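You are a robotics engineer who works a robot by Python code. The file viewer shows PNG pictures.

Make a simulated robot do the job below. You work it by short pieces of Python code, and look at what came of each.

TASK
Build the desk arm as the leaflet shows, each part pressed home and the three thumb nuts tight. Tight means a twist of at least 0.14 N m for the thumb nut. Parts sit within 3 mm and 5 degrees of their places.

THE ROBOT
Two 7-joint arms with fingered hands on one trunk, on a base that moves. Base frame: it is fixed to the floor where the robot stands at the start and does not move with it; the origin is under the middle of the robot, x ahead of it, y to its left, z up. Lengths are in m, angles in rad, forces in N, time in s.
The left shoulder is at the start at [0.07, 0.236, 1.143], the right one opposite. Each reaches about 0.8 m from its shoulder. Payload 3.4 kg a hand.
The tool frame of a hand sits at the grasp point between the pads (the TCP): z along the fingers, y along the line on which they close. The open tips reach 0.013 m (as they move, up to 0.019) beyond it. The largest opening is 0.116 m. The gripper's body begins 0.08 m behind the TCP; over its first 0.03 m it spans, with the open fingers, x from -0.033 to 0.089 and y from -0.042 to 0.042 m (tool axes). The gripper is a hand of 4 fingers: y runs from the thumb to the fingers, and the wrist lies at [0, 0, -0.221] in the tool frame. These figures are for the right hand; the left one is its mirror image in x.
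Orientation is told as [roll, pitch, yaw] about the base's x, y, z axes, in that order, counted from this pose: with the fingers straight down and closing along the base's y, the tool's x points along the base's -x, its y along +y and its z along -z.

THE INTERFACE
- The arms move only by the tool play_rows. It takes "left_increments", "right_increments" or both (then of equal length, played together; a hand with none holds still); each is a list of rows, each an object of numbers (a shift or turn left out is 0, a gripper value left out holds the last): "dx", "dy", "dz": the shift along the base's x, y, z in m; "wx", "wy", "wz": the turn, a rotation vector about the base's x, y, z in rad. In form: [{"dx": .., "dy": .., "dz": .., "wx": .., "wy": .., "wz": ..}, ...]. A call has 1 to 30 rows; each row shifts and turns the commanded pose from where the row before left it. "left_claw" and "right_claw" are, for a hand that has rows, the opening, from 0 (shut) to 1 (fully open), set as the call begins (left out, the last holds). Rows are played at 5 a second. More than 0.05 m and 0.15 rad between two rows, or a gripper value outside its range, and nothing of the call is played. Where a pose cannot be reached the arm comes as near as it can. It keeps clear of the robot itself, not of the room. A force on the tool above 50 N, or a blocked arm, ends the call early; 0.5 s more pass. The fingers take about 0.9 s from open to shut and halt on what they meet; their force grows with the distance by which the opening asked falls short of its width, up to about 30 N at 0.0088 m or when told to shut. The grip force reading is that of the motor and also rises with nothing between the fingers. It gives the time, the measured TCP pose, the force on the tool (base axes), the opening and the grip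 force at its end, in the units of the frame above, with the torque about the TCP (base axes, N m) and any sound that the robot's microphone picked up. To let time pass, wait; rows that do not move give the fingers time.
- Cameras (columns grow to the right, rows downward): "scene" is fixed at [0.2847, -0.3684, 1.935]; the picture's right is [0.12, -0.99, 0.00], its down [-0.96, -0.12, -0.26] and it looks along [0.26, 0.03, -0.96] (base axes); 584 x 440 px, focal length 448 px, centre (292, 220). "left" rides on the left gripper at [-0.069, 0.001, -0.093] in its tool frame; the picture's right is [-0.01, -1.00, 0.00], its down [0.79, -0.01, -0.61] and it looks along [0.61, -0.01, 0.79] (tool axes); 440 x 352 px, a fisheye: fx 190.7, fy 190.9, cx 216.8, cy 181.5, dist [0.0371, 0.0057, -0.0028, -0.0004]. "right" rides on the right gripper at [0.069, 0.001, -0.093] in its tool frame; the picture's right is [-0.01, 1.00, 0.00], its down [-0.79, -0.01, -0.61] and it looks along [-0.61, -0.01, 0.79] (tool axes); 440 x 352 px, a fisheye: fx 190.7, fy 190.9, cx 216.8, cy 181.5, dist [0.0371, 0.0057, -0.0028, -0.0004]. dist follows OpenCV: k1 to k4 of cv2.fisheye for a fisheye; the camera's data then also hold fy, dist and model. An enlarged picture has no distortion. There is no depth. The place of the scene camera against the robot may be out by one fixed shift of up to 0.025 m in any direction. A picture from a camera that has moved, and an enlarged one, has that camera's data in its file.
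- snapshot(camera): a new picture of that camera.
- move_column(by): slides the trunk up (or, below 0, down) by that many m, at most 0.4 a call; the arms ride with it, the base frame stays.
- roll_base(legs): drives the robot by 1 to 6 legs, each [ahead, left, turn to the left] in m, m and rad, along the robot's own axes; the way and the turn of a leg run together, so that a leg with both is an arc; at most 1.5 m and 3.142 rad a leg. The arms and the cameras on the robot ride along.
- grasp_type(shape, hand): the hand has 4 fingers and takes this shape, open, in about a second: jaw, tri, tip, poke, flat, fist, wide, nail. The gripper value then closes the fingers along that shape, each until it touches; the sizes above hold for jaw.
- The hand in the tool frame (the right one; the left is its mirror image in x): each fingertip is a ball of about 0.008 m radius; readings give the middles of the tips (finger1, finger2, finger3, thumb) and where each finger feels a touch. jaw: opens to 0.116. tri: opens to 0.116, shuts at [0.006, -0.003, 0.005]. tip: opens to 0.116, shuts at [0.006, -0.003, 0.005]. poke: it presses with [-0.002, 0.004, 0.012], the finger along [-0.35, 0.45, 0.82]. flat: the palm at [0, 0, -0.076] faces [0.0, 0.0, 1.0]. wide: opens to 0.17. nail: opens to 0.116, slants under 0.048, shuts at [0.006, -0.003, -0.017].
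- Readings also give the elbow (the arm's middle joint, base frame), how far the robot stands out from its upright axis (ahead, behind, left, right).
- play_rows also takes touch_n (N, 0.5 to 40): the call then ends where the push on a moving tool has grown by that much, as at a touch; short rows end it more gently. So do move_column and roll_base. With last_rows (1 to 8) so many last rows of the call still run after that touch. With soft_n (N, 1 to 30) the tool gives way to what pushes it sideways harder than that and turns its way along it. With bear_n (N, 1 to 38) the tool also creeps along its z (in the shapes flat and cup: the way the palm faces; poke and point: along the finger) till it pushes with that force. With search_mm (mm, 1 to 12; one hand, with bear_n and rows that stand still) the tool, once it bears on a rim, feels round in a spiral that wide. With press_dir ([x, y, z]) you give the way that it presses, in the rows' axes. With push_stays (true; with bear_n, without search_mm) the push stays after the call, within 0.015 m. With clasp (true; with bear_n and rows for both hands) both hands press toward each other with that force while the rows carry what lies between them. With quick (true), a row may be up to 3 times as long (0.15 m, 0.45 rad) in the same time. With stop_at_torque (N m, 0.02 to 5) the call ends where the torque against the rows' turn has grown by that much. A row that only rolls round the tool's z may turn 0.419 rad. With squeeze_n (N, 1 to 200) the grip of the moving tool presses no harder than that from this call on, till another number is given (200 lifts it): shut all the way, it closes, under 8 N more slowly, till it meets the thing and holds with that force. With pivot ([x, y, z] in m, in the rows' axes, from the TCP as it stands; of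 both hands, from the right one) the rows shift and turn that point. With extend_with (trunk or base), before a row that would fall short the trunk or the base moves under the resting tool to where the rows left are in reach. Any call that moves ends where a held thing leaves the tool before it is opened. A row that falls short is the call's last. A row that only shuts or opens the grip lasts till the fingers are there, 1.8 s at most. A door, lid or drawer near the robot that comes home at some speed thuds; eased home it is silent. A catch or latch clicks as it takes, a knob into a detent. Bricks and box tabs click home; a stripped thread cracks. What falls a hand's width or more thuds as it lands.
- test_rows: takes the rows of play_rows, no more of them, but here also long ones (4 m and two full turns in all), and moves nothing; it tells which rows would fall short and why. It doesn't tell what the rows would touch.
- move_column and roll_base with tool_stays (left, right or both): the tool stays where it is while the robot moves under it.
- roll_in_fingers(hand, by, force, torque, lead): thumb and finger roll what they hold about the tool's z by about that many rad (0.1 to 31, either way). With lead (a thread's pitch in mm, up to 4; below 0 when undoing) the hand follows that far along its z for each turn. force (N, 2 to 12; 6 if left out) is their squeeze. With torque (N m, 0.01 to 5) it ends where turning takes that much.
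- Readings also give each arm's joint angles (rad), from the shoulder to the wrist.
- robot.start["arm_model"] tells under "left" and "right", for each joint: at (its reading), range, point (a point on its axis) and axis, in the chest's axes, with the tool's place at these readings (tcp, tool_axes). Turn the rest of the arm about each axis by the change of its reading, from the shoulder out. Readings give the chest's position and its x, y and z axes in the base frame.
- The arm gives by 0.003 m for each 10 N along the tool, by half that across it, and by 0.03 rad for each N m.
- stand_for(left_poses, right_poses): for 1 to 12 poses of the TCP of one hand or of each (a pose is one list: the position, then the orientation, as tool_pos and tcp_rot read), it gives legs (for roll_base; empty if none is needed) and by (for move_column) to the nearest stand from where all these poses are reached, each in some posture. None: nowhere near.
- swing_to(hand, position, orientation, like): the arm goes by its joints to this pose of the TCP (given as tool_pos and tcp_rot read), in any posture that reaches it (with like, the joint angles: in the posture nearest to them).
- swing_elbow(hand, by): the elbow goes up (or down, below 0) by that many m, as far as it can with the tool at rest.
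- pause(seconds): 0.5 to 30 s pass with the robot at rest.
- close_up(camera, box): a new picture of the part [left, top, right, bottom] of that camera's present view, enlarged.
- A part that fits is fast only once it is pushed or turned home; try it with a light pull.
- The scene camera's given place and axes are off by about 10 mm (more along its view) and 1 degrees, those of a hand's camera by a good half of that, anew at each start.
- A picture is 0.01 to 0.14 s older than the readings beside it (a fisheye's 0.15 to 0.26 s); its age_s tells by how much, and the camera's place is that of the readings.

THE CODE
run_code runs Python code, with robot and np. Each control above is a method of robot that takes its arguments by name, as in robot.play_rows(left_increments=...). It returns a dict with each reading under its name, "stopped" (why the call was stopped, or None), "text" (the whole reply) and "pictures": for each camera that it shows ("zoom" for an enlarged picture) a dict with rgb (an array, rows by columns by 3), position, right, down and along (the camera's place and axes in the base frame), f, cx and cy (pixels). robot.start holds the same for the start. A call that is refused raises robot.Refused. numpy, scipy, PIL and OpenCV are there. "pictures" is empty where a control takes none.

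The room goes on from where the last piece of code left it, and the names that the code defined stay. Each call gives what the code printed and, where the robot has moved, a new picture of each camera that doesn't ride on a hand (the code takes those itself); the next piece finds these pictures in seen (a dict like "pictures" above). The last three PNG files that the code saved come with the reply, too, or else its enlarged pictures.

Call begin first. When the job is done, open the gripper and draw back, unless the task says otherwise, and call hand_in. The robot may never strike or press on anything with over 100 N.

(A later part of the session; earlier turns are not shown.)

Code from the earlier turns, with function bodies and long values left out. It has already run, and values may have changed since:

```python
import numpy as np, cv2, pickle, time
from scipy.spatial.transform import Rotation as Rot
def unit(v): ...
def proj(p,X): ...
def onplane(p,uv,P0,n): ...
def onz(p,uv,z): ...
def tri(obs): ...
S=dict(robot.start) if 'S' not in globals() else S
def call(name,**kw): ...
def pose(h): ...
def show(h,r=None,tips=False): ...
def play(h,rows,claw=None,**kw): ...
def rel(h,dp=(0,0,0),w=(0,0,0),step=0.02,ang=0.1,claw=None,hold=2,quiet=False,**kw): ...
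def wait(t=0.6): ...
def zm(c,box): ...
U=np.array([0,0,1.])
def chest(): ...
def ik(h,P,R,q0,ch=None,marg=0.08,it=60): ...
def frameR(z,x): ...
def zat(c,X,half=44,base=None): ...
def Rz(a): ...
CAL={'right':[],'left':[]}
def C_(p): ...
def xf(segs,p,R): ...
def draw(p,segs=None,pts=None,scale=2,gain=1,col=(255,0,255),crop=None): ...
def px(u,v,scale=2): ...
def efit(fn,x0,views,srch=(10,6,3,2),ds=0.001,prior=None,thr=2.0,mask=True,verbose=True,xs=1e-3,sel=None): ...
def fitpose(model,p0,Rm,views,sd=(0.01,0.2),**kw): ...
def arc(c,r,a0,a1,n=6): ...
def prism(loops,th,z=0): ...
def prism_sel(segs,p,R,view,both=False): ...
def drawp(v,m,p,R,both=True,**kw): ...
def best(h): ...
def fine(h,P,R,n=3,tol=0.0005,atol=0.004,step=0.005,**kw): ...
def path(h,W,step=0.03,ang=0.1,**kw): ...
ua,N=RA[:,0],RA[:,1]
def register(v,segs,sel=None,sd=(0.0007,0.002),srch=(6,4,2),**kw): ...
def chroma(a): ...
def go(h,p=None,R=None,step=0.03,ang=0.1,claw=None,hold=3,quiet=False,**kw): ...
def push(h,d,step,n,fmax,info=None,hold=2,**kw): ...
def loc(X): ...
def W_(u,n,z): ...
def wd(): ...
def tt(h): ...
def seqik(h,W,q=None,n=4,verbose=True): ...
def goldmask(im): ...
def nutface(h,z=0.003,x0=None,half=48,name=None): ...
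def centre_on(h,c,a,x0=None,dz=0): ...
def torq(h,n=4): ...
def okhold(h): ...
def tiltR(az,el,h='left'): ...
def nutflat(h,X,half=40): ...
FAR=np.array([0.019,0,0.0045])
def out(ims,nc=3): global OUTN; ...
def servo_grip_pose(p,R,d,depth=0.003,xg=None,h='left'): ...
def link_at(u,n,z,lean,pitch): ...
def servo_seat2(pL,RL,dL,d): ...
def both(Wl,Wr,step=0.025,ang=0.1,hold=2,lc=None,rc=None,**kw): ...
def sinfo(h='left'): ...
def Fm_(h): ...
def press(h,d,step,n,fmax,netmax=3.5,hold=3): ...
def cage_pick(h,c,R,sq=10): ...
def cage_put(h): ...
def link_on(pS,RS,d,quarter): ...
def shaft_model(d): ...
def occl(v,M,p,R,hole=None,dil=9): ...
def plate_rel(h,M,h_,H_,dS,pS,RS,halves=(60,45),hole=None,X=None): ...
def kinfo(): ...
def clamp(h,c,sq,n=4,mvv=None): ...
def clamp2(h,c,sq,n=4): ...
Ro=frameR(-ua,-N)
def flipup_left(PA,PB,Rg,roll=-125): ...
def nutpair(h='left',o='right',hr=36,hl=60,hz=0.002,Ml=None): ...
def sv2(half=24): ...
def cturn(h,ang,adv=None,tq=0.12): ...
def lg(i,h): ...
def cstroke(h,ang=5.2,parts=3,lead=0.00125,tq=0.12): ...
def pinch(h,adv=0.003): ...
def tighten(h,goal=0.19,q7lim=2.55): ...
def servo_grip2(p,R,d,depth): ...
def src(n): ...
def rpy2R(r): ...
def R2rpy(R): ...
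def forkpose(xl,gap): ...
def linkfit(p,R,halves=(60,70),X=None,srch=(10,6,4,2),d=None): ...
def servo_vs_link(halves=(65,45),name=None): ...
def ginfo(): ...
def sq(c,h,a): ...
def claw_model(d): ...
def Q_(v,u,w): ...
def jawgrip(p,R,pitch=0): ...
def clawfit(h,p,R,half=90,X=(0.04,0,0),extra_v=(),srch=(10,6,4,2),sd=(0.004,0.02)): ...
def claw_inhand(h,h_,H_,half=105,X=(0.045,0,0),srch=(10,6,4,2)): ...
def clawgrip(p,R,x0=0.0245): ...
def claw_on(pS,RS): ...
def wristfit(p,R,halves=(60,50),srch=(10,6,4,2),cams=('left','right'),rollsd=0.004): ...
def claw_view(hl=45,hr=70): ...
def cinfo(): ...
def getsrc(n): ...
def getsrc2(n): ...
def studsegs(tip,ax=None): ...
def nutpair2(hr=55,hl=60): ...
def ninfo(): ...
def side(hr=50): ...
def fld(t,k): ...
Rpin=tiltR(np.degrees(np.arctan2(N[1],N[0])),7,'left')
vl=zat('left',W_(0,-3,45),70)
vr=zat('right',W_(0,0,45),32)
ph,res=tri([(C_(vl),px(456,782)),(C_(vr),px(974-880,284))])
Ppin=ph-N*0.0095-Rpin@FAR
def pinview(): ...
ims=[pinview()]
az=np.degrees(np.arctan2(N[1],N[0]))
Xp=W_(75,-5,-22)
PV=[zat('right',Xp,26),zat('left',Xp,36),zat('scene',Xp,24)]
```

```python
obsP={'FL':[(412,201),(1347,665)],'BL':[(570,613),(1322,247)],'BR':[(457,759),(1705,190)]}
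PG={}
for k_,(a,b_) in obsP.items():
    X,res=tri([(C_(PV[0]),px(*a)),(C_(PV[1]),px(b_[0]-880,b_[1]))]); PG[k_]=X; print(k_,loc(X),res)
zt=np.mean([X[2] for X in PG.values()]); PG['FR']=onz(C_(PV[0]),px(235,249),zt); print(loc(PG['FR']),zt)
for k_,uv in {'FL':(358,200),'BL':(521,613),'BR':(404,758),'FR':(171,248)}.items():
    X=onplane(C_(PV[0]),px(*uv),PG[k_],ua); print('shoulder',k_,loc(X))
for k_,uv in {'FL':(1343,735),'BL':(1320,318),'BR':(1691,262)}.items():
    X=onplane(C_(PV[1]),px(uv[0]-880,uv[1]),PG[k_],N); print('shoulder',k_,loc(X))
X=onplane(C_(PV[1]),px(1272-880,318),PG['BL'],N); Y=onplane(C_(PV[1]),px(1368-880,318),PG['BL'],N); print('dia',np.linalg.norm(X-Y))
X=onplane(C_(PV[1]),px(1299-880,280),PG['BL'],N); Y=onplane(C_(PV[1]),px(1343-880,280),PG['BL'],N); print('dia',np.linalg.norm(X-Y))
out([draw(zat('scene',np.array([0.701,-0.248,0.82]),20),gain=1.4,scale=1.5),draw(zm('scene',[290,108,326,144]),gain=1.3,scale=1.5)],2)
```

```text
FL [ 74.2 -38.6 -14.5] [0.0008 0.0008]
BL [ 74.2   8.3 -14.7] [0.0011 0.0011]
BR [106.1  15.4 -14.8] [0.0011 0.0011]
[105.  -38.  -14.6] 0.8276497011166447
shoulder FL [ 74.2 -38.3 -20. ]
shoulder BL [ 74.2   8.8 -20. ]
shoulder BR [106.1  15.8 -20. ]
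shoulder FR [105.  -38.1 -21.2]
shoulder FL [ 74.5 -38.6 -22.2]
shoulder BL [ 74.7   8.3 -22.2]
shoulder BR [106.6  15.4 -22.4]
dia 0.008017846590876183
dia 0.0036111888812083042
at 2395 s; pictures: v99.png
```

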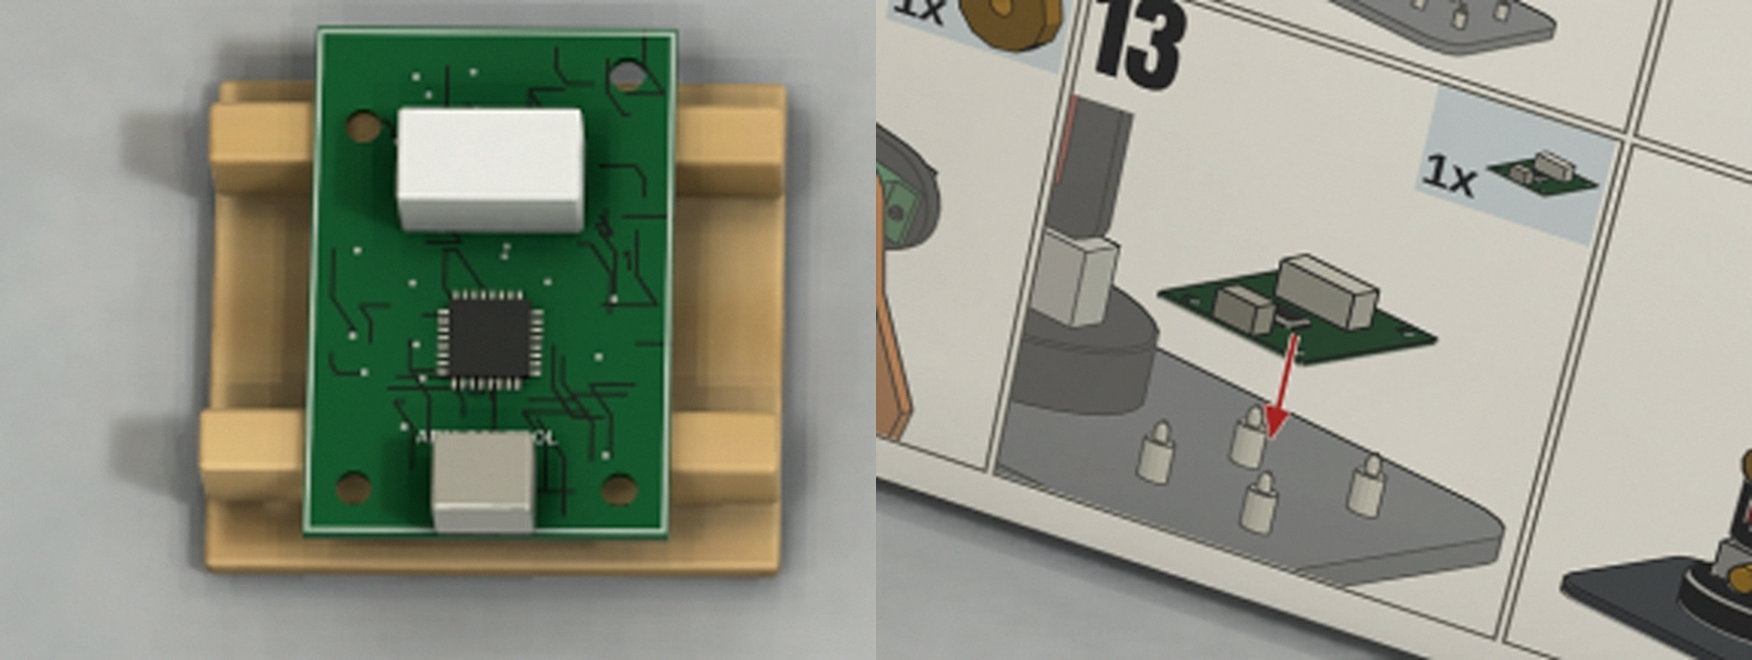

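```python
R30=tiltR(az,30,'left'); pB0=np.array([0.701,-0.248,0.819]); Rpk=tiltR(5.5,30,'left')
both([(np.array([0.46,-0.65,0.88]),R30)],[(np.array([0.55,-1.05,1.04]),Ro)],lc=0.45)
r=call('roll_base',legs=[[0.01,0.15,0.0]]); print(r['stopped'],S['robot x, y, heading'])
Ppk=pB0-Rpk@FAR
W=[(np.array([0.52,-0.42,0.89]),R30),(Ppk+[-0.05,0,0.06],Rpk),(Ppk+[-0.02,0,0.04],Rpk)]; seqik('left',W)
r=path('left',W[:2],step=0.025); BV=[zat('left',pB0,60)]
r=path('left',W[2:],step=0.02); BV.append(zat('left',pB0,70)); BV.append(zat('scene',pB0,20))
out([draw(v,gain=1.3,scale=2) for v in BV[:2]],2)
```

```text
left [  58.7 -133.    40.8] q [0.243, 0.641, -1.168, 2.274, 2.616, 1.388, -0.309] F [0.06, 0.1, 0.13]
right [455.5 -22.1 197.9] q [1.278, 0.908, -1.646, 0.654, 0.058, 1.808, 1.232] F [-0.14, -0.34, 0.5]

None [0.0463, -0.5698, -0.029]
[ 0.52 -0.42  0.89] z [ 0.86 -0.06 -0.5 ] q [-0.19  0.58 -0.53  2.29  2.78  1.02 -0.7 ] e0.0029 wr [ 0.33 -0.41  1.  ] el [ 0.11 -0.2   0.96]
[ 0.657 -0.248  0.898] z [ 0.86  0.06 -0.5 ] q [ 1.73  1.08 -2.49  1.79  2.78  0.69  0.73] e0.0352 wr [ 0.45 -0.24  0.98] el [ 0.28 -0.11  1.2 ]
[ 0.687 -0.248  0.878] z [ 0.86  0.06 -0.5 ] q [ 1.67  0.94 -2.49  1.62  2.78  0.64  0.85] e0.0317 wr [ 0.49 -0.24  0.97] el [ 0.31 -0.13  1.19]
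Traceback (most recent call last):
  File "code296", line 6, in <module>
    r=path('left',W[:2],step=0.025); BV=[zat('left',pB0,60)]
RuntimeError: left hand would fall short: row 5, 6, 7, 8, 9, 10, 11, 12, 13 (row 5: joint 5 at its end (1 is at the shoulder); short by 0.005 m and 0.0 rad; another posture of the arm reaches the last pose; with extend_with the robot looks for a place from which the rows are in reach)
left fingertips at the last pose, as now bent (base frame): [[0.668, -0.21, 0.913], [0.65, -0.211, 0.879], [0.655, -0.279, 0.879], [0.672, -0.278, 0.912]]
at 2400 s; pictures: scene
```

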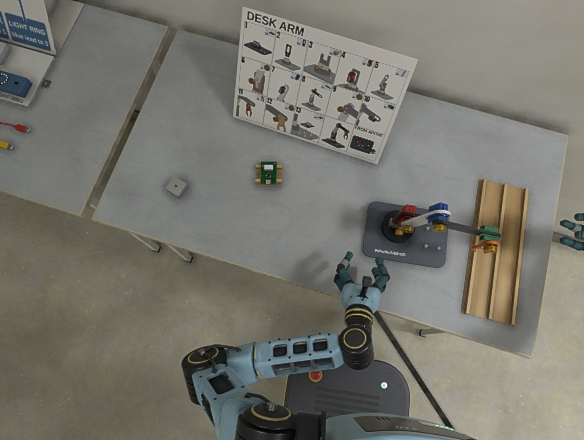

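```python
pPt=W_(90.1,-11.6,-20.4); Ppl=pPt-R30@FAR; c,C=chest(); print(c,S['left_joint angles'],S.get('trunk travel left (down, up)'))
def elbow_scan(P,R_,ch):
    o=[]
    for q3 in (-0.8,-1.2,-1.6):
        q_,e=ik('left',P,R_,[0.3,0.5,q3,1.9,2.5,1.1,-0.2],ch); o.append((q_[[0,2,3,4,5]].round(2).tolist(),round(float(e),3)))
    return o
for nm,P,R_,st in [('pick',Ppk,Rpk,(0.046,-0.57,0.15)),('pick',Ppk,Rpk,(0.10,-0.42,0.0)),('pick',Ppk,Rpk,(0.10,-0.42,0.1)),('pick',Ppk,Rpk,(0.13,-0.30,0.0)),('pick',Ppk,Rpk,(0.13,-0.33,0.08)),('place',Ppl,R30,(0.03,-0.72,0)),('place',Ppl,R30,(0.03,-0.72,0.08))]:
    print(nm,st,elbow_scan(P,R_,(np.array([st[0]+0.004,st[1],c[2]+st[2]]),C)))
```

```text
[ 0.0488 -0.5744  1.1944] [0.243, 0.642, -1.166, 2.274, 2.618, 1.384, -0.309] [-0.699, 0.241]
pick (0.046, -0.57, 0.15) [([0.47, -0.6, 0.7, 2.18, 0.15], 0.0), ([0.52, -0.83, 0.7, 2.17, 0.21], 0.0), ([0.62, -1.13, 0.7, 2.22, 0.29], 0.0)]
pick (0.1, -0.42, 0.0) [([0.13, -0.43, 1.7, 2.78, 0.85], 0.0), ([0.13, -0.43, 1.7, 2.78, 0.85], 0.0), ([0.13, -0.43, 1.7, 2.78, 0.85], 0.0)]
pick (0.1, -0.42, 0.1) [([0.35, -0.89, 1.33, 2.6, 0.73], 0.0), ([0.44, -1.05, 1.33, 2.64, 0.78], 0.0), ([0.57, -1.25, 1.33, 2.7, 0.83], 0.0)]
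pick (0.13, -0.3, 0.0) [([0.39, -0.94, 1.62, 2.66, 1.15], 0.0), ([0.47, -1.05, 1.62, 2.72, 1.19], 0.0), ([0.57, -1.17, 1.62, 2.78, 1.22], 0.0)]
pick (0.13, -0.33, 0.08) [([0.34, -0.96, 1.4, 2.54, 0.94], 0.0), ([0.42, -1.09, 1.4, 2.6, 0.99], 0.0), ([0.53, -1.25, 1.4, 2.67, 1.04], 0.0)]
place (0.03, -0.72, 0) [([0.36, -0.98, 1.73, 2.71, 1.08], 0.0), ([0.46, -1.09, 1.73, 2.76, 1.12], 0.0), ([0.51, -1.15, 1.73, 2.78, 1.14], 0.0)]
place (0.03, -0.72, 0.08) [([0.33, -1.03, 1.45, 2.55, 0.9], 0.0), ([0.42, -1.15, 1.45, 2.6, 0.95], 0.0), ([0.53, -1.3, 1.45, 2.66, 1.0], 0.0)]
at 2400 s; pictures: none, as the robot has not moved
```

```python
r=path('right',[(np.array([0.34,-1.0,1.04]),Ro)])
r=call('move_column',by=0.09); print(r['stopped'],S['chest position'])
r=call('roll_base',legs=[[0.055,0.22,0.0]]); print(r['stopped'],S['robot x, y, heading']); show('left'); show('right')
W=[(Ppk+[-0.05,0,0.06],Rpk),(Ppk+[-0.02,0,0.04],Rpk)]; seqik('left',W)
r=path('left',W[:1],step=0.025); BV=[zat('left',pB0,60)]
r=path('left',W[1:],step=0.02); BV.append(zat('left',pB0,70)); BV.append(zat('scene',pB0,20))
out([draw(v,gain=1.3,scale=2) for v in BV[:2]],2)
```

```text
right p=[0.3402, -0.9972, 1.0403] rpy=[1.567, -0.001, -0.047] F=[-0.4, 0.0, 0.2] M=[0.01, -0.02, 0.0] w=0.0308 g=0.0
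   q [1.101, 1.681, -1.667, 1.346, -0.005, 1.887, 1.004] elbow [0.098, -1.0823, 1.1909]
None [0.049, -0.5714, 1.2831]
None [0.1086, -0.351, -0.03]
left p=[0.5387, -0.2833, 0.9724] rpy=[0.001, -1.05, -0.076] F=[-0.8, -0.1, 0.6] M=[0.0, 0.0, 0.0] w=0.0519 g=0.0
right p=[0.4035, -0.7775, 1.1311] rpy=[1.565, -0.001, -0.047] F=[-0.3, -0.3, -0.3] M=[0.0, -0.01, 0.0] w=0.0308 g=0.0
[ 0.657 -0.248  0.898] z [ 0.86  0.06 -0.5 ] q [ 0.38  0.5  -1.06  1.74  2.69  1.13 -0.19] e0.0000 wr [ 0.47 -0.26  1.01] el [ 0.3  -0.01  1.05]
[ 0.687 -0.248  0.878] z [ 0.86  0.06 -0.5 ] q [ 0.43  0.44 -1.06  1.57  2.69  1.04 -0.16] e0.0000 wr [ 0.5  -0.26  0.99] el [ 0.31 -0.03  1.05]
left p=[0.6551, -0.2473, 0.8979] rpy=[0.014, -1.052, 0.065] F=[1.5, -0.3, 0.5] M=[-0.01, 0.01, 0.01] w=0.0519 g=0.1
   q [0.37, 0.504, -1.065, 1.747, 2.677, 1.136, -0.18] elbow [0.2951, -0.0137, 1.0553]
left p=[0.6858, -0.2472, 0.8778] rpy=[-0.006, -1.04, 0.073] F=[-0.6, -0.1, -0.1] M=[0.01, -0.01, 0.01] w=0.0519 g=0.0
   q [0.421, 0.447, -1.051, 1.578, 2.702, 1.025, -0.173] elbow [0.3078, -0.0255, 1.0515]
at 2409 s; pictures: scene, v100.png
```

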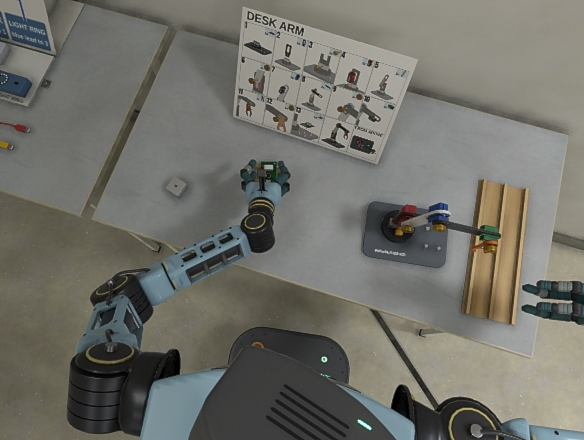

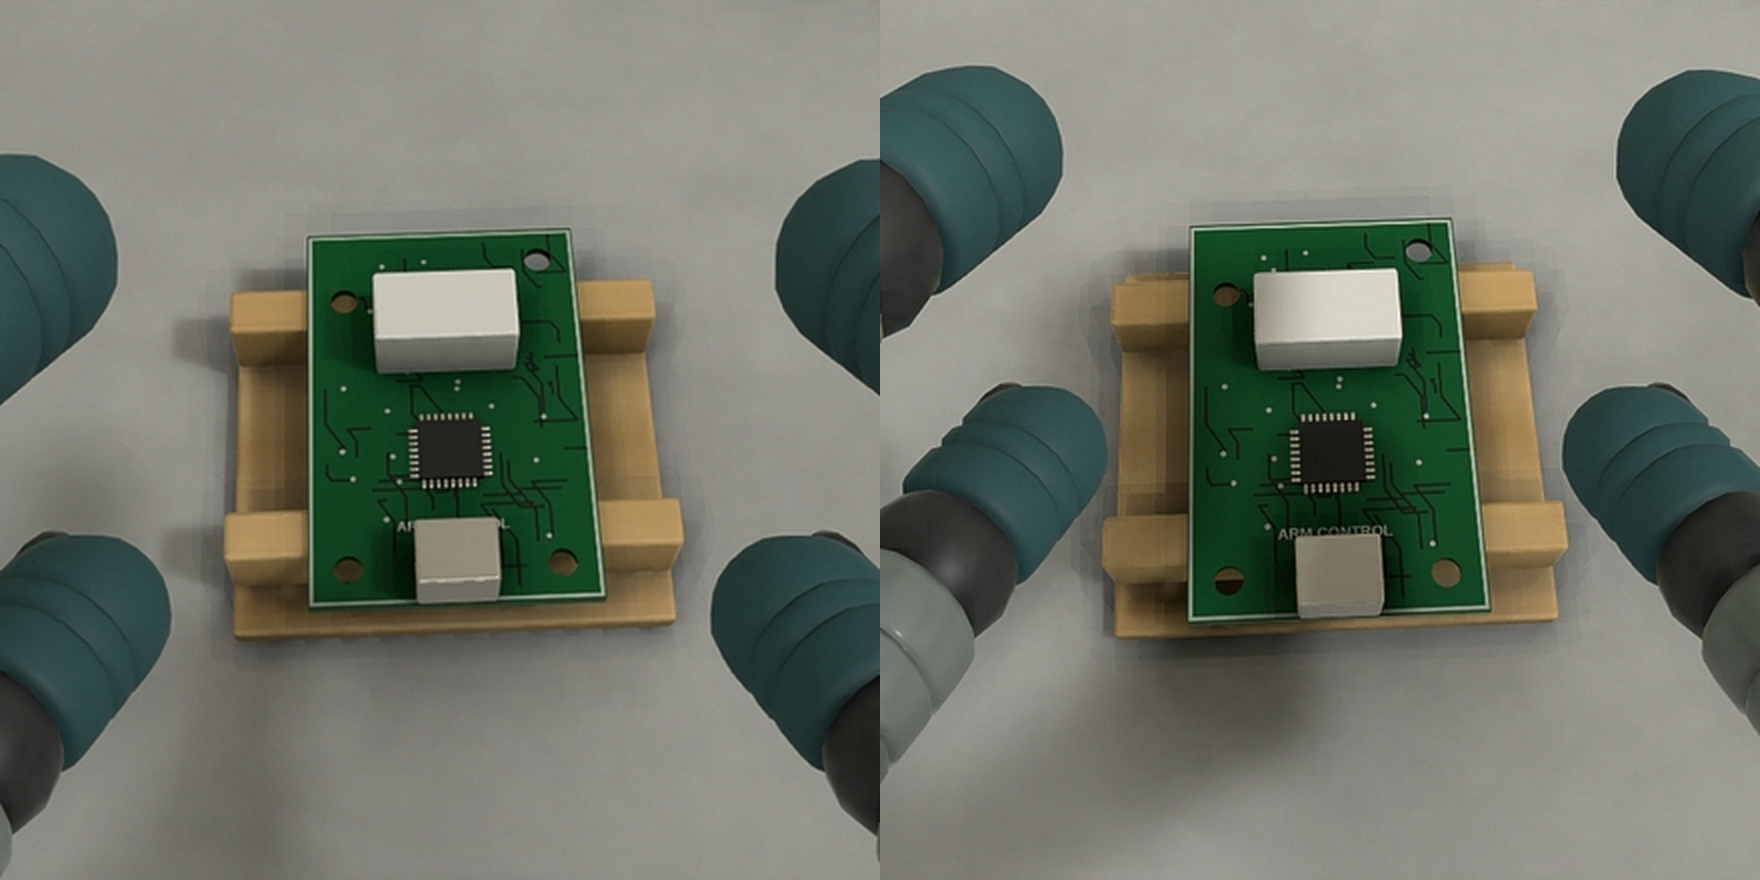

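```python
BV=BV[:2]
r=path('left',[(Ppk+[-0.05,0.04,0.035],tiltR(-12,25,'left'))],step=0.02); BV.append(zat('left',pB0,70))
pts={'cBL':[(307,237),(1190,226)],'cBR':[(571,228),(1451,217)],'cFR':[(606,599),(1491,610)],'cFL':[(308,608),(1188,622)],
     'hBL':[(345,302),(1226,294)],'hBR':[(537,260),(1419,250)],'hFR':[(563,563),(1446,573)],'hFL':[(348,570),(1228,580)],
     'rBf':[(231,334),(1112,320)],'rBb':[(232,295),(1114,284)],'rFb':[(226,516),(1104,518)],'rFf':[(223,562),(1101,566)],'rBfR':[(655,320),(1537,305)],'rFbR':[(679,501),(1561,504)],
     'wFL':[(375,338),(1256,341)],'wBR':[(515,268),(1398,268)],'gBL':[(415,520),(1296,537)]}
TB={k_:tri([(C_(BV[0]),px(*a)),(C_(BV[1]),px(b_[0]-880,b_[1]))])[0] for k_,(a,b_) in pts.items()}
pB=np.mean([TB[k_] for k_ in('cBL','cBR','cFR','cFL')],0); ydir=unit((TB['cBL']+TB['cBR']-TB['cFL']-TB['cFR'])*[1,1,0]); RB=frameR(U,np.cross(ydir,U))
print(pB,np.degrees(np.arctan2(ydir[1],ydir[0])))
for k_,X in TB.items(): print(k_,(RB.T@(X-pB)*1000).round(1))
def pcb_model(d):
    hw,hl,hx,hy,hy2,r_,th=d
    outer=np.vstack([np.linspace(a,b_,5)[:-1] for a,b_ in [((-hw,-hl),(hw,-hl)),((hw,-hl),(hw,hl)),((hw,hl),(-hw,hl)),((-hw,hl),(-hw,-hl))]])
    return prism([outer]+[arc(c_,r_,360,0,10)[:-1] for c_ in pcb_holes(d)],th)
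def pcb_holes(d): return np.array([(-d[2],-d[3]),(d[2],-d[3]),(-d[2],d[4]),(d[2],d[3])])
dP=np.array([22,33,16,27,20,2.2,1.8])*1e-3
out([drawp(v,pcb_model(dP),pB,RB,gain=1.3,scale=2) for v in BV[1:]],2)
```

```text
left p=[0.6583, -0.2086, 0.8723] rpy=[0.004, -1.135, -0.236] F=[0.2, 0.6, -0.7] M=[-0.03, 0.01, -0.05] w=0.0521 g=0.2
   q [0.312, 0.754, -1.054, 1.712, 2.546, 0.627, -0.056] elbow [0.2731, 0.0485, 1.0828]
[ 0.6962 -0.2469  0.8368] 6.50589290489551
cBL [-19.1  29.6  -0.6]
cBR [19.1 27.3  2.7]
cFR [ 19.4 -28.7  -0.8]
cFL [-19.4 -28.3  -1.3]
hBL [-13.8  17.9  -0.2]
hBR [14.  22.5  2.1]
hFR [ 14.  -23.9   0.5]
hFL [-14.2 -23.1  -1.4]
rBf [-31.7  19.4 -10.2]
rBb [-30.7  22.7  -4.8]
rFb [-31. -13.  -5.]
rFf [-31.5 -19.3  -6.4]
rBfR [31.9 17.  -6.2]
rFbR [ 30.4 -15.1  -0.6]
wFL [-9.4  6.   9. ]
wBR [ 9.6 14.1 12.5]
gBL [ -5.1 -20.2   7.7]
at 2410 s; pictures: scene, v101.png
```

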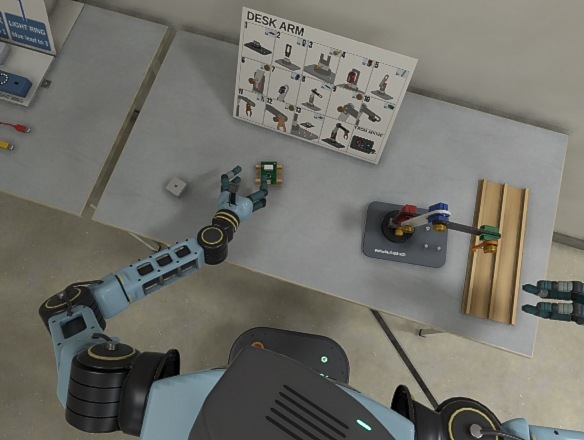

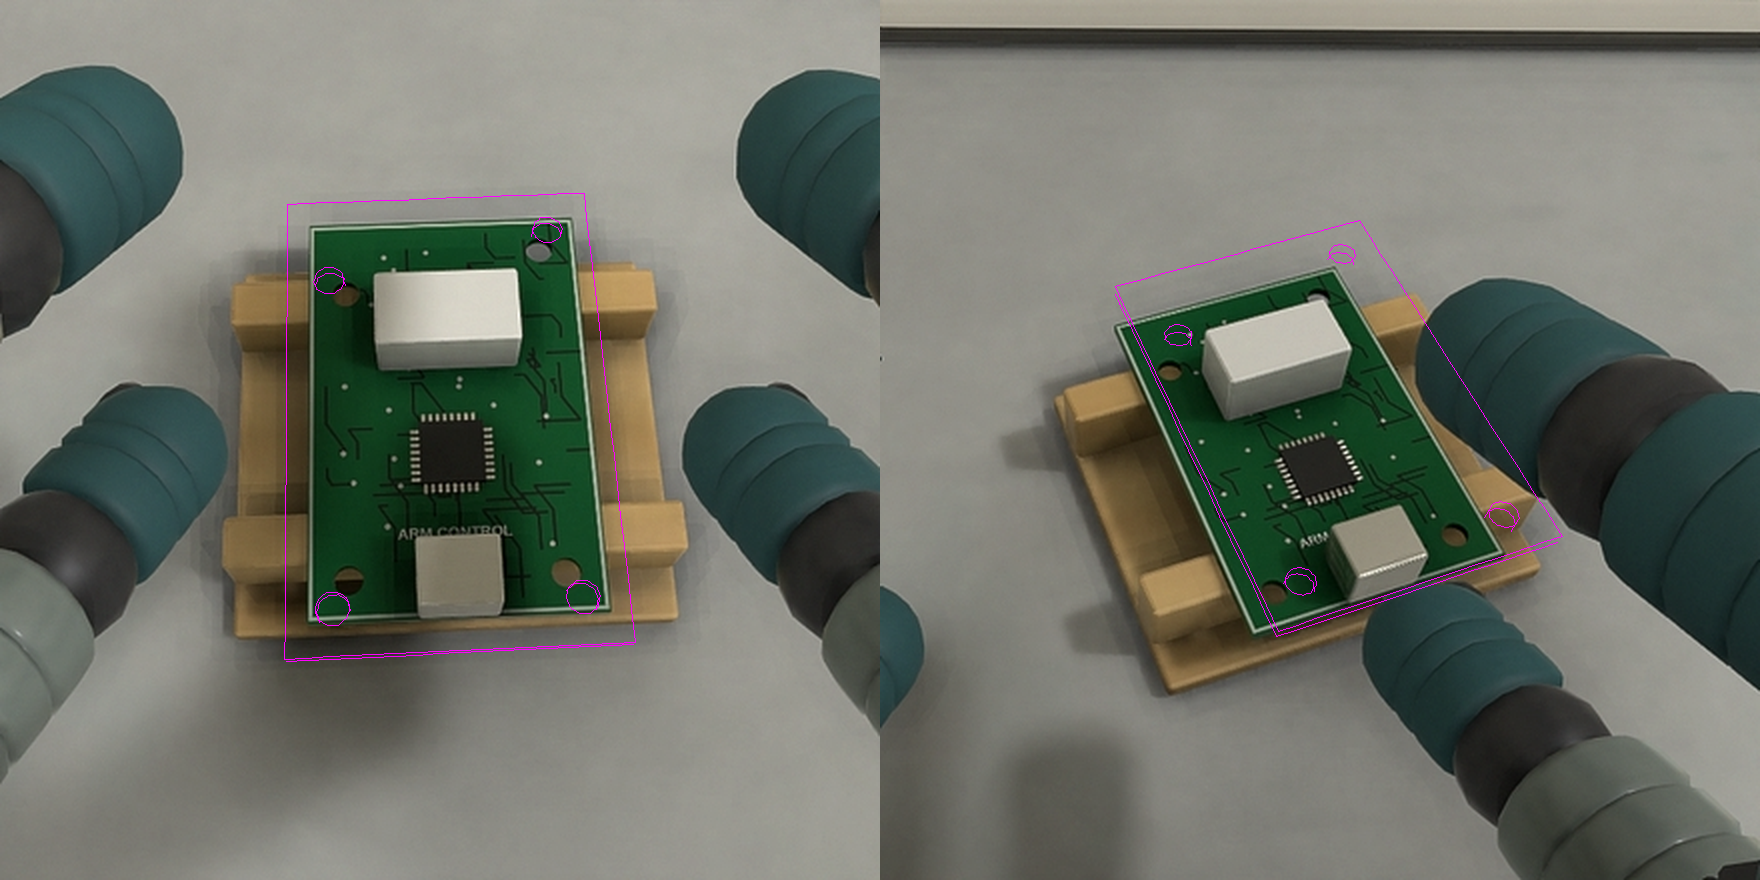

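```python
p3={'cBL':(1114,326),'cBR':(1335,267),'cFR':(1503,553),'cFL':(1254,633),'hBL':(1168,371),'hFR':(1456,535),'hFL':(1272,590),'rBb':(1065,391),'rBf':(1080,425),'rFb':(1140,573),'rFf':(1159,616),'wFL':(1229,385),'wBR':(1326,299),'gBL':(1332,524)}
TB={k_:tri([(C_(BV[0]),px(*pts[k_][0])),(C_(BV[1]),px(pts[k_][1][0]-880,pts[k_][1][1])),(C_(BV[2]),px(c_[0]-880,c_[1]))])[0] for k_,c_ in p3.items()}
pB=np.mean([TB[k_] for k_ in('cBL','cBR','cFR','cFL')],0); ydir=unit((TB['cBL']+TB['cBR']-TB['cFL']-TB['cFR'])*[1,1,0]); RB=frameR(U,np.cross(ydir,U))
print(pB,np.degrees(np.arctan2(ydir[1],ydir[0])))
for k_,X in TB.items(): print(k_,(RB.T@(X-pB)*1000).round(1))
dP=np.array([21.7,32.3,16,27,20,2.2,1.8])*1e-3
for it in range(2):
    M_=pcb_model(dP); V3=[register(v,xf(M_,pB,RB),prism_sel(M_,pB,RB,v),srch=(8,5,3,2),feat=chroma,thr=4) for v in BV]
    sel=[prism_sel(M_,pB,RB,v) for v in V3]
    x=efit(lambda x: xf(pcb_model(x[4:]),pB+RB@x[:3],RB@Rz(x[3])),np.r_[np.zeros(4),dP],V3,sel=sel,srch=(5,3,2),prior=[0.003]*3+[0.05]+[0.002,0.002,0.00005,0.00005,0.0005,0.001,0.001],xs=np.r_[[1e-3]*3,2e-2,[1e-3]*7],feat=chroma,thr=4)
    pB,RB,dP=pB+RB@x[:3],RB@Rz(x[3]),x[4:]
MP=pcb_model(dP); print(pB,np.degrees(np.arctan2(RB[1,1],RB[0,1])),dP*1000,[(v['reg'][:3]*1000).round(1) for v in V3])
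out([drawp(v,MP,pB,RB,gain=1.3,scale=2) for v in V3[1:]],2)
```

```text
[ 0.7027 -0.2467  0.8222] 6.227850333254984
cBL [-21.2  32.3  -0.7]
cBR [21.2 31.3  0.8]
cFR [ 21.1 -31.9  -0. ]
cFL [-21.1 -31.7  -0. ]
hBL [-15.4  20.1  -1.4]
hFR [ 15.3 -26.6   0.7]
hFL [-15.5 -25.9  -0.5]
rBb [-33.4  23.3  -3.1]
rBf [-33.4  16.5  -3.5]
rFb [-33.5 -15.7  -2. ]
rFf [-33.6 -23.3  -1.7]
wFL [-10.4   6.8   8.9]
wBR [10.7 16.7 11.2]
gBL [ -5.6 -22.5   8.8]
efit n=590/1488 med|r|=0.30px inl=0.91
efit n=704/1488 med|r|=0.23px inl=0.94
[ 0.7026 -0.2469  0.8226] 6.150229457427049 [21.1944 32.117  16.0091 27.0104 19.9674  2.1927  0.5218] [array([ 5.5,  0.4, -7.4]), array([ 2.5,  0. , -6.8]), array([ 3. , -1.8, -5.4])]
at 2410 s; pictures: v102.png
```

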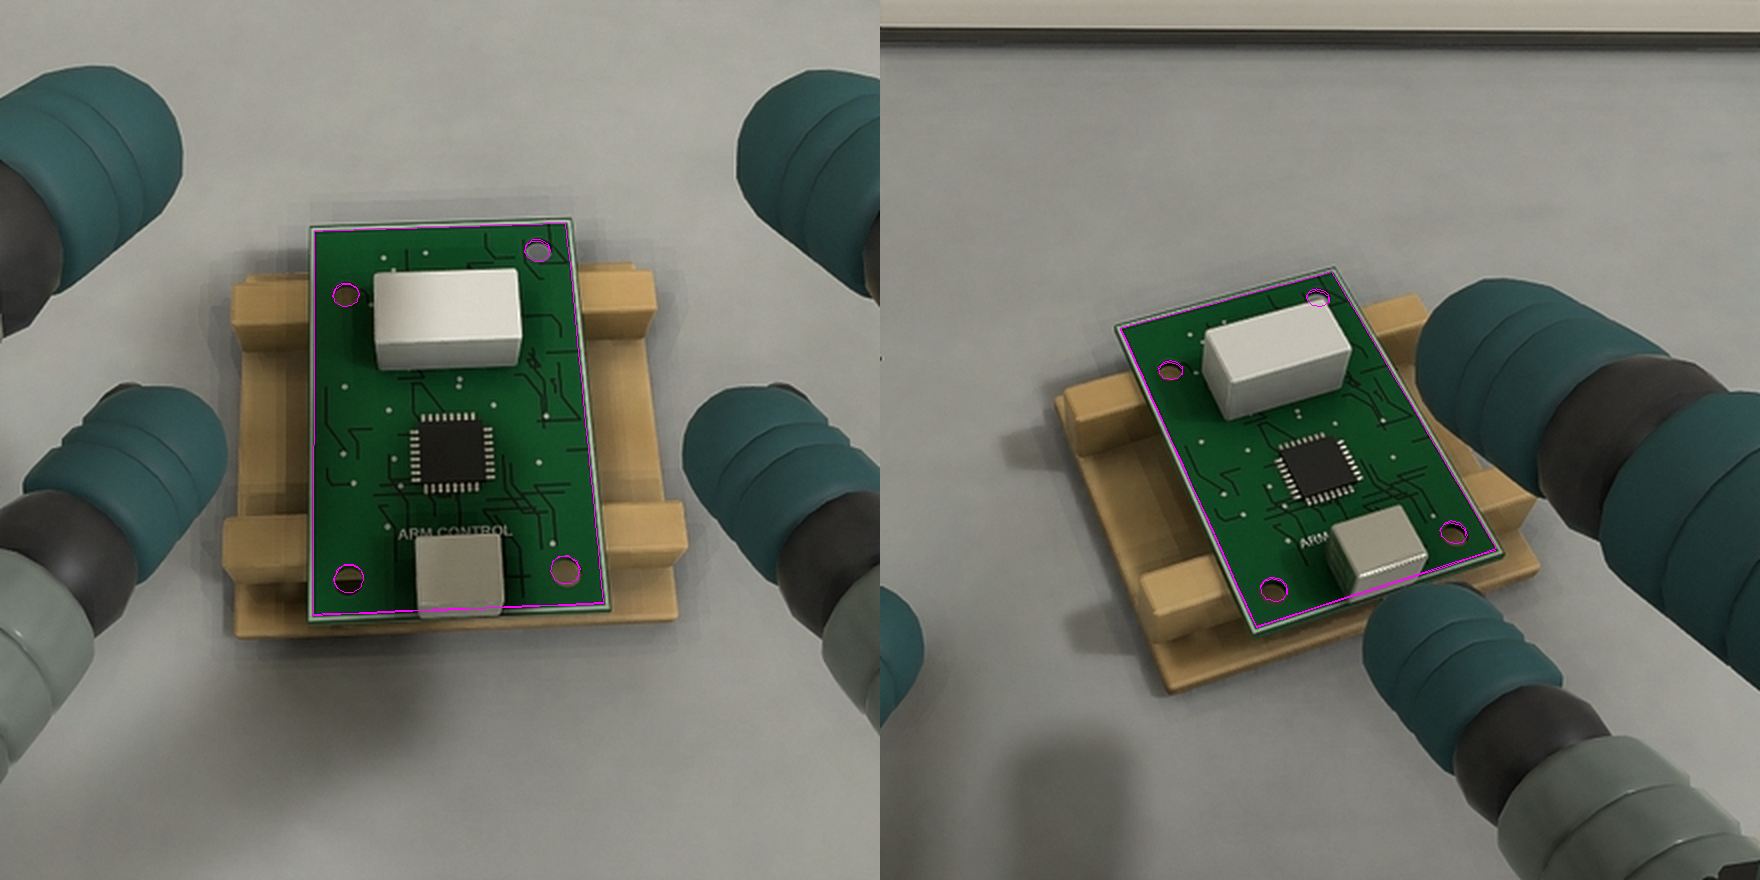

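```python
r=path('left',[(Ppk+[-0.05,0.0,0.04],tiltR(5,25,'left')),(Ppk+[-0.04,-0.045,0.035],tiltR(20,22,'left'))],step=0.02); wait(0.6)
BV.append(zat('left',pB,70))
def pcbfit(V,p,R,srch=(8,5,3,2),sd=(0.005,0.01)):
    return fitpose(MP,p,R,V,sel=[prism_sel(MP,p,R,v) for v in V],srch=srch,sd=sd,feat=chroma,thr=4)
pB[2]=0.8175
for v in BV:
    p1,R1=pcbfit([v],pB,RB,srch=(14,8,5,3,2)); print('single',p1,C_(v)['position'].round(3))
f=lambda x: xf(MP*np.r_[1+x[4],1+x[4],1],pB+RB@x[:3],RB@Rz(x[3]))
x=efit(f,np.zeros(5),BV,sel=[prism_sel(MP,pB,RB,v) for v in BV],srch=(12,8,5,4),xs=np.r_[[1e-3]*3,2e-2,2e-2],feat=chroma,thr=4); print('joint',pB+RB@x[:3],x[3:])
out([drawp(v,MP,pB,RB,gain=1.3,scale=2) for v in BV[2:]],2)
```

```text
left p=[0.6653, -0.2926, 0.8734] rpy=[-0.017, -1.187, 0.343] F=[-0.9, -0.1, -0.4] M=[0.04, 0.02, 0.03] w=0.0521 g=0.1
   q [0.363, 0.113, -1.054, 1.309, 2.297, 1.272, 0.065] elbow [0.2936, -0.1174, 1.0313]
efit n=188/496 med|r|=0.11px inl=0.84
single [ 0.7034 -0.2469  0.8139] [ 0.609 -0.25   0.997]
efit n=235/496 med|r|=0.08px inl=1.00
single [ 0.7045 -0.2469  0.8162] [ 0.641 -0.249  0.978]
efit n=232/496 med|r|=0.06px inl=0.95
single [ 0.7051 -0.2486  0.8168] [ 0.605 -0.194  0.968]
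efit n=198/496 med|r|=0.05px inl=0.95
single [ 0.7053 -0.2473  0.8158] [ 0.608 -0.309  0.966]
efit n=701/1984 med|r|=0.34px inl=0.75
joint [ 0.7022 -0.2469  0.8213] [-0.0015 -0.0321]
at 2413 s; pictures: scene, v103.png
```

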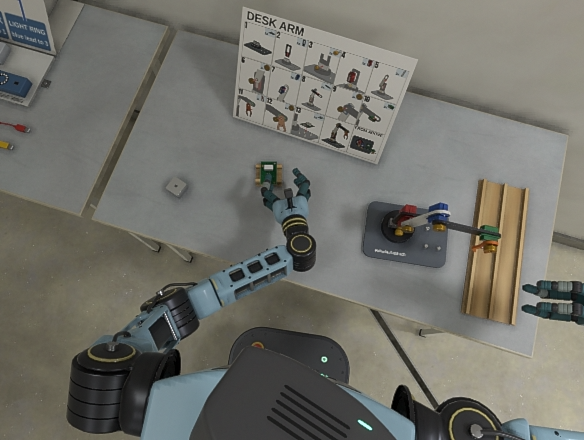

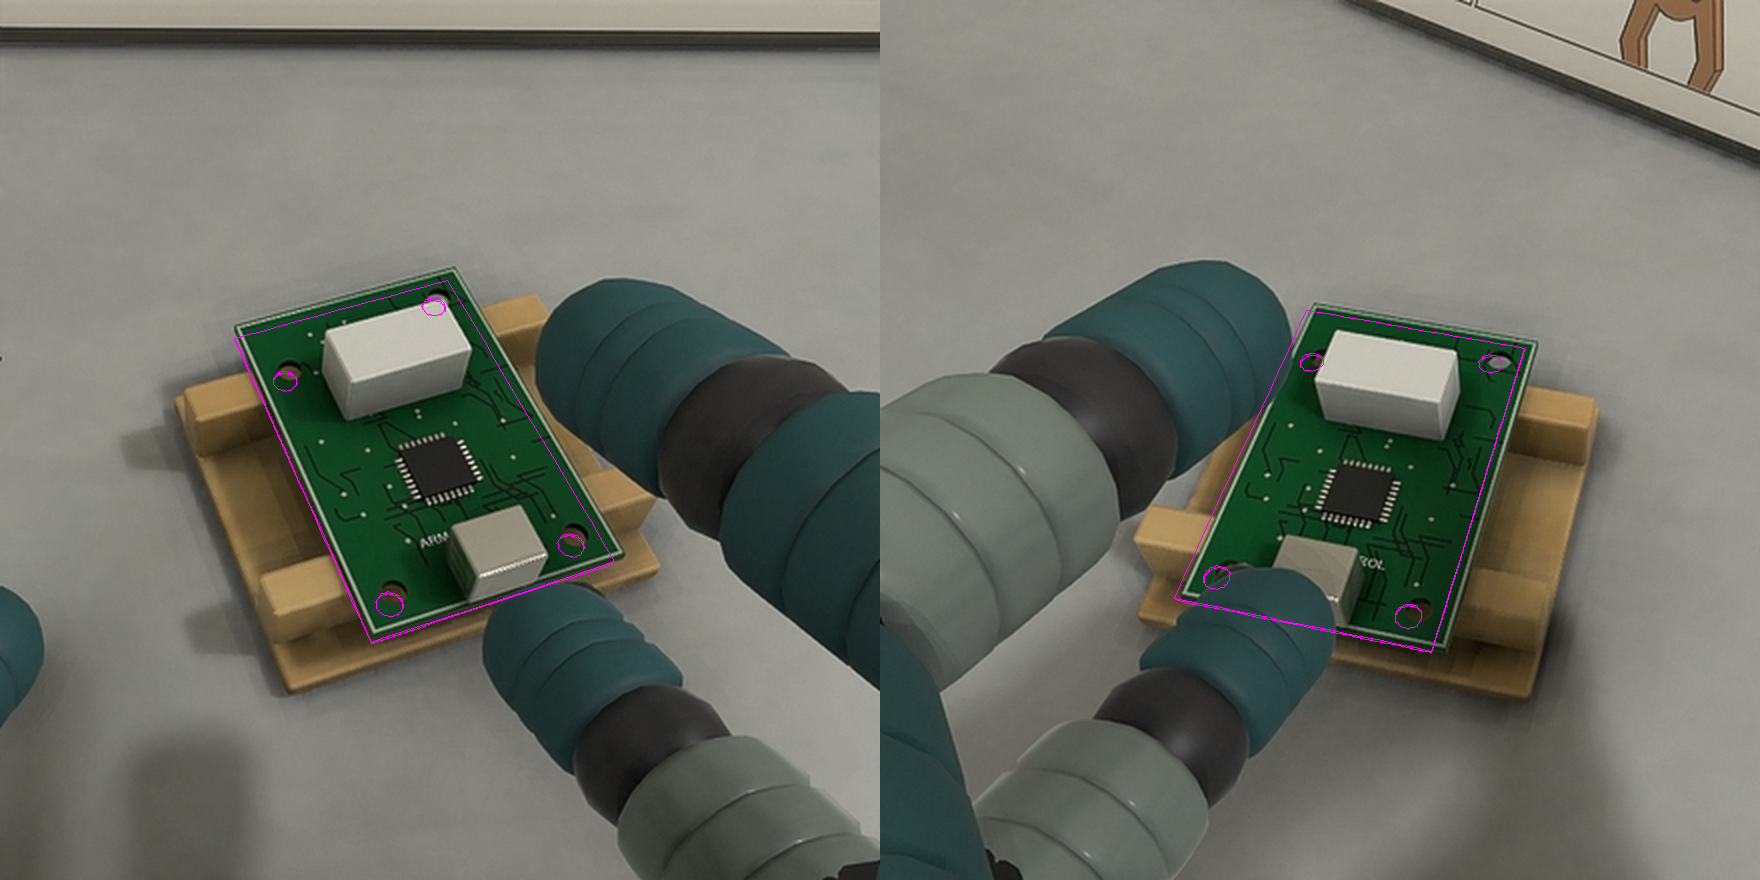

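```python
sc=0.985; dP[:6]*=sc; dP[6]=0.0005; MP=pcb_model(dP); thP=0.0016
pB=np.array([0.7037,-0.2475,0.8186]); 
def pcbgrip(p,R,pitch=30):
    a=np.radians(pitch); Rg_=frameR(R[:,1]*np.cos(a)-R[:,2]*np.sin(a),-R[:,2]); return p+R@[0,0,-thP/2]-Rg_@FAR,Rg_
Pp_,Rpg=pcbgrip(pB,RB)
r=path('left',[(Pp_+U*0.03,Rpg)],step=0.015,claw=0.44); fine('left',Pp_+U*0.016,Rpg)
v=zat('left',pB,65); p1,R1=pcbfit([v],pB,RB); print(p1,np.degrees(Rot.from_matrix(R1@RB.T).as_rotvec())); ims=[drawp(v,MP,p1,R1,gain=1.3,scale=1.8)]
q_=C_(v); pB=onz(q_,proj(q_,p1),0.8186); RB=frameR(U,R1[:,0]); Pp_,Rpg=pcbgrip(pB,RB); print(pB)
go('left',Pp_+U*0.001,Rpg,step=0.003,touch_n=2.5); fine('left',Pp_,Rpg,touch_n=2.5)
v=zat('left',pB,70); p1,R1=pcbfit([v],pB,RB); ims+=[drawp(v,MP,p1,R1,gain=1.3,scale=1.8)]
q_=C_(v); print('tips in board frame',((q_['tp']+np.array(S['left_fingertips'])@q_['tR'].T-p1)@R1*1000).round(1).tolist(),p1); out(ims,2)
```

```text
left p=[0.7103, -0.2466, 0.8668] rpy=[-0.004, -1.053, 0.111] F=[-0.2, -0.1, -0.1] M=[-0.03, 0.04, -0.02] w=0.0521 g=0.1
   q [0.426, 0.347, -0.988, 1.429, 2.642, 0.974, -0.171] elbow [0.3118, -0.0522, 1.049]
fine err mm [ 0.08 -0.13 -0.42] deg [ 0.47  0.17 -0.12] F [0.05, 0.51, -0.16]
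efit n=227/480 med|r|=0.08px inl=0.98
[ 0.7041 -0.2471  0.8191] [0.001  0.1432 0.0081]
[ 0.7043 -0.2471  0.8186]
left at [0.7094, -0.2446, 0.8378] err [ 0.5 -1.9 -0.3] [-0.2  0.1 -0.1] F [-0.03, 0.75, -0.15] w 0.0521
fine err mm [0.41 0.03 0.84] deg [0.28 0.01 0.37] F [-0.08, -0.23, 0.13]
efit n=226/480 med|r|=0.08px inl=0.98
tips in board frame [[-33.3, 18.4, 32.4], [-33.9, 0.1, -1.0], [34.4, -0.5, -0.0], [34.3, 17.0, 32.8]] [ 0.7045 -0.2467  0.8172]
at 2422 s; pictures: scene, v104.png
```

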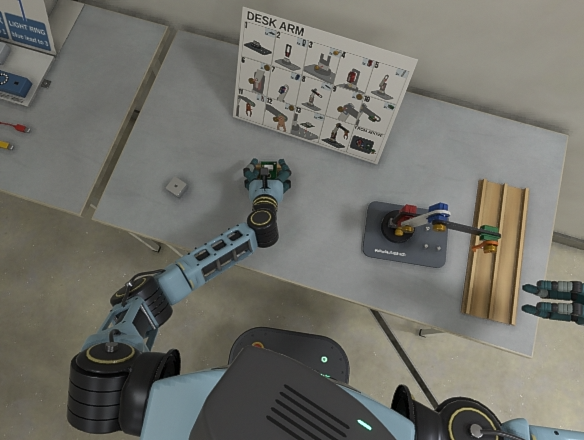

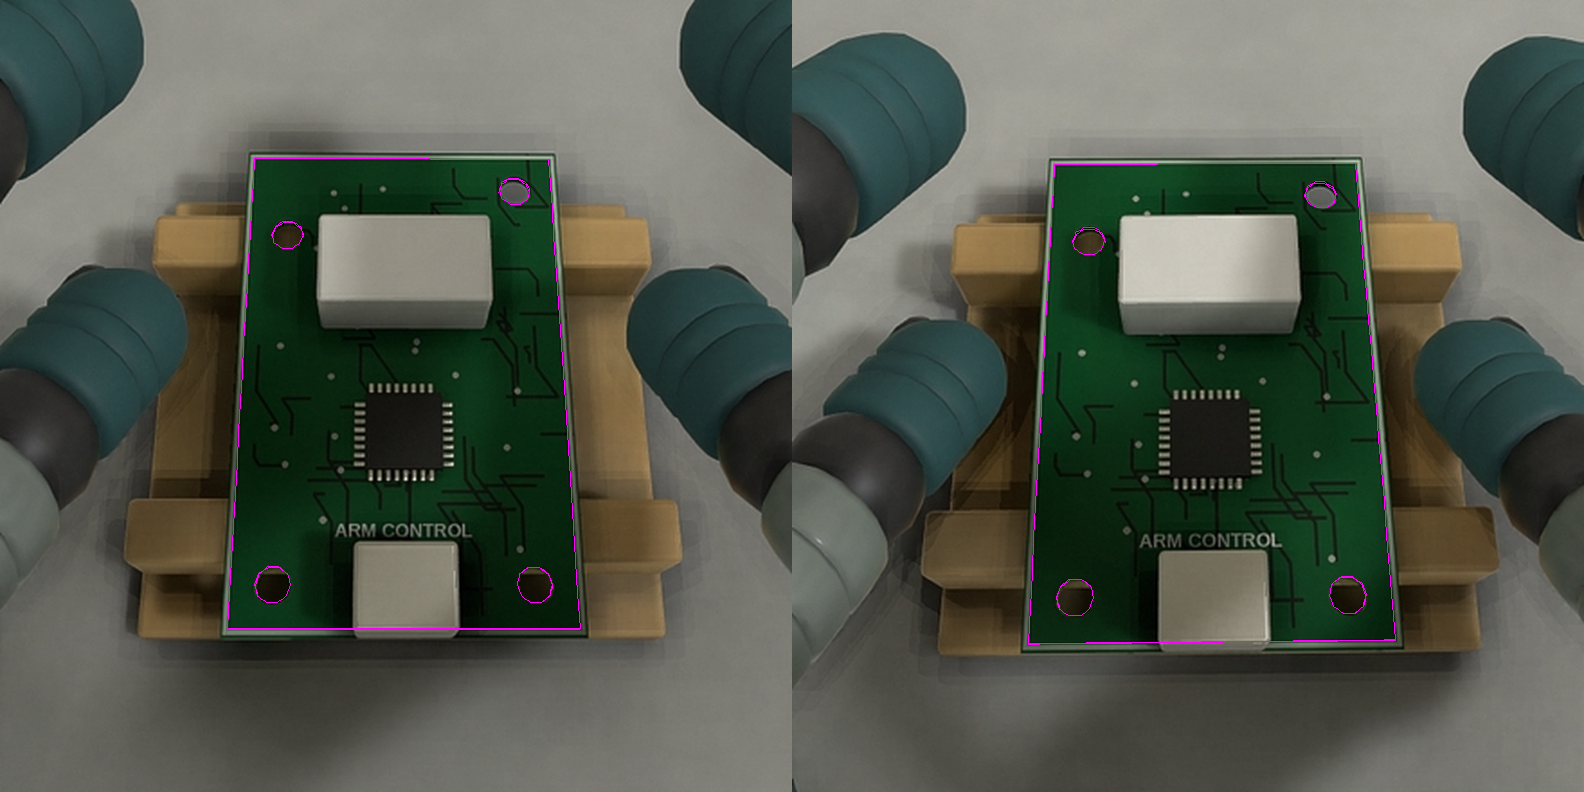

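```python
def contact_off():
    tR=pose('left')[1]; o=[]
    for i in (1,2):
        t=S.get('left_touch'); 
        if t and t[i]: o.append((RB.T@tR@(np.array(t[i])-np.array(S['left_fingertips'][i]))*1000).round(1).tolist())
    return o
r=play('left',[{}]*4,0.38,squeeze_n=4); print(tt('left'))
r=play('left',[{}]*6,0.0,squeeze_n=4); print(tt('left'))
for i in range(4): r=play('left',[{}]*2); print(contact_off(),S['left_mean force'])
v=zat('left',pB,70); p1,R1=pcbfit([v],pB,RB,sd=(0.005,0.1)); q_=C_(v)
print('tips in board frame',((q_['tp']+np.array(S['left_fingertips'])@q_['tR'].T-p1)@R1*1000).round(1).tolist(),p1,np.degrees(Rot.from_matrix(RB.T@R1).as_rotvec()))
out([drawp(v,MP,p1,R1,gain=1.3,scale=1.8)],1)
```

```text
w=0.0433 g=0.1 F=[0.14, 0.18, -0.23] tips=[[-18.1, 30.5, 5.1], [18.8, 29.8, 4.8], [19.1, -29.3, 5.0], [-18.3, -29.1, 5.3]] touch=None
w=0.012 g=4.0 F=[0.22, 0.11, 0.28] tips=[[-18.8, 7.8, 4.1], [19.1, 29.0, 4.5], [19.5, -27.1, 4.5], [-17.8, -6.3, 4.5]] touch=[None, [0.0194, 0.0226, 0.0049], [0.0193, -0.0218, 0.0052], None]
[[6.9, -0.1, -0.1], [-5.4, 1.0, 0.2]] [0.14, 0.15, 0.59]
[[7.1, 0.7, -0.5], [-5.1, 0.1, -0.5]] [0.22, 0.38, 0.36]
[[7.6, -0.0, -0.1], [-5.1, 0.5, 0.5]] [-0.2, 0.03, 0.32]
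[[6.9, 0.5, 0.5], [-4.1, 0.5, 0.2]] [-0.6, 0.16, 0.93]
efit n=119/480 med|r|=0.07px inl=0.97
tips in board frame [[-7.5, 18.0, 32.9], [-28.6, -0.3, -0.3], [27.5, -0.7, -0.4], [6.6, 17.8, 31.9]] [ 0.7042 -0.2468  0.8173] [-0.3447 -0.059  -0.0721]
at 2432 s; pictures: scene, v105.png
```

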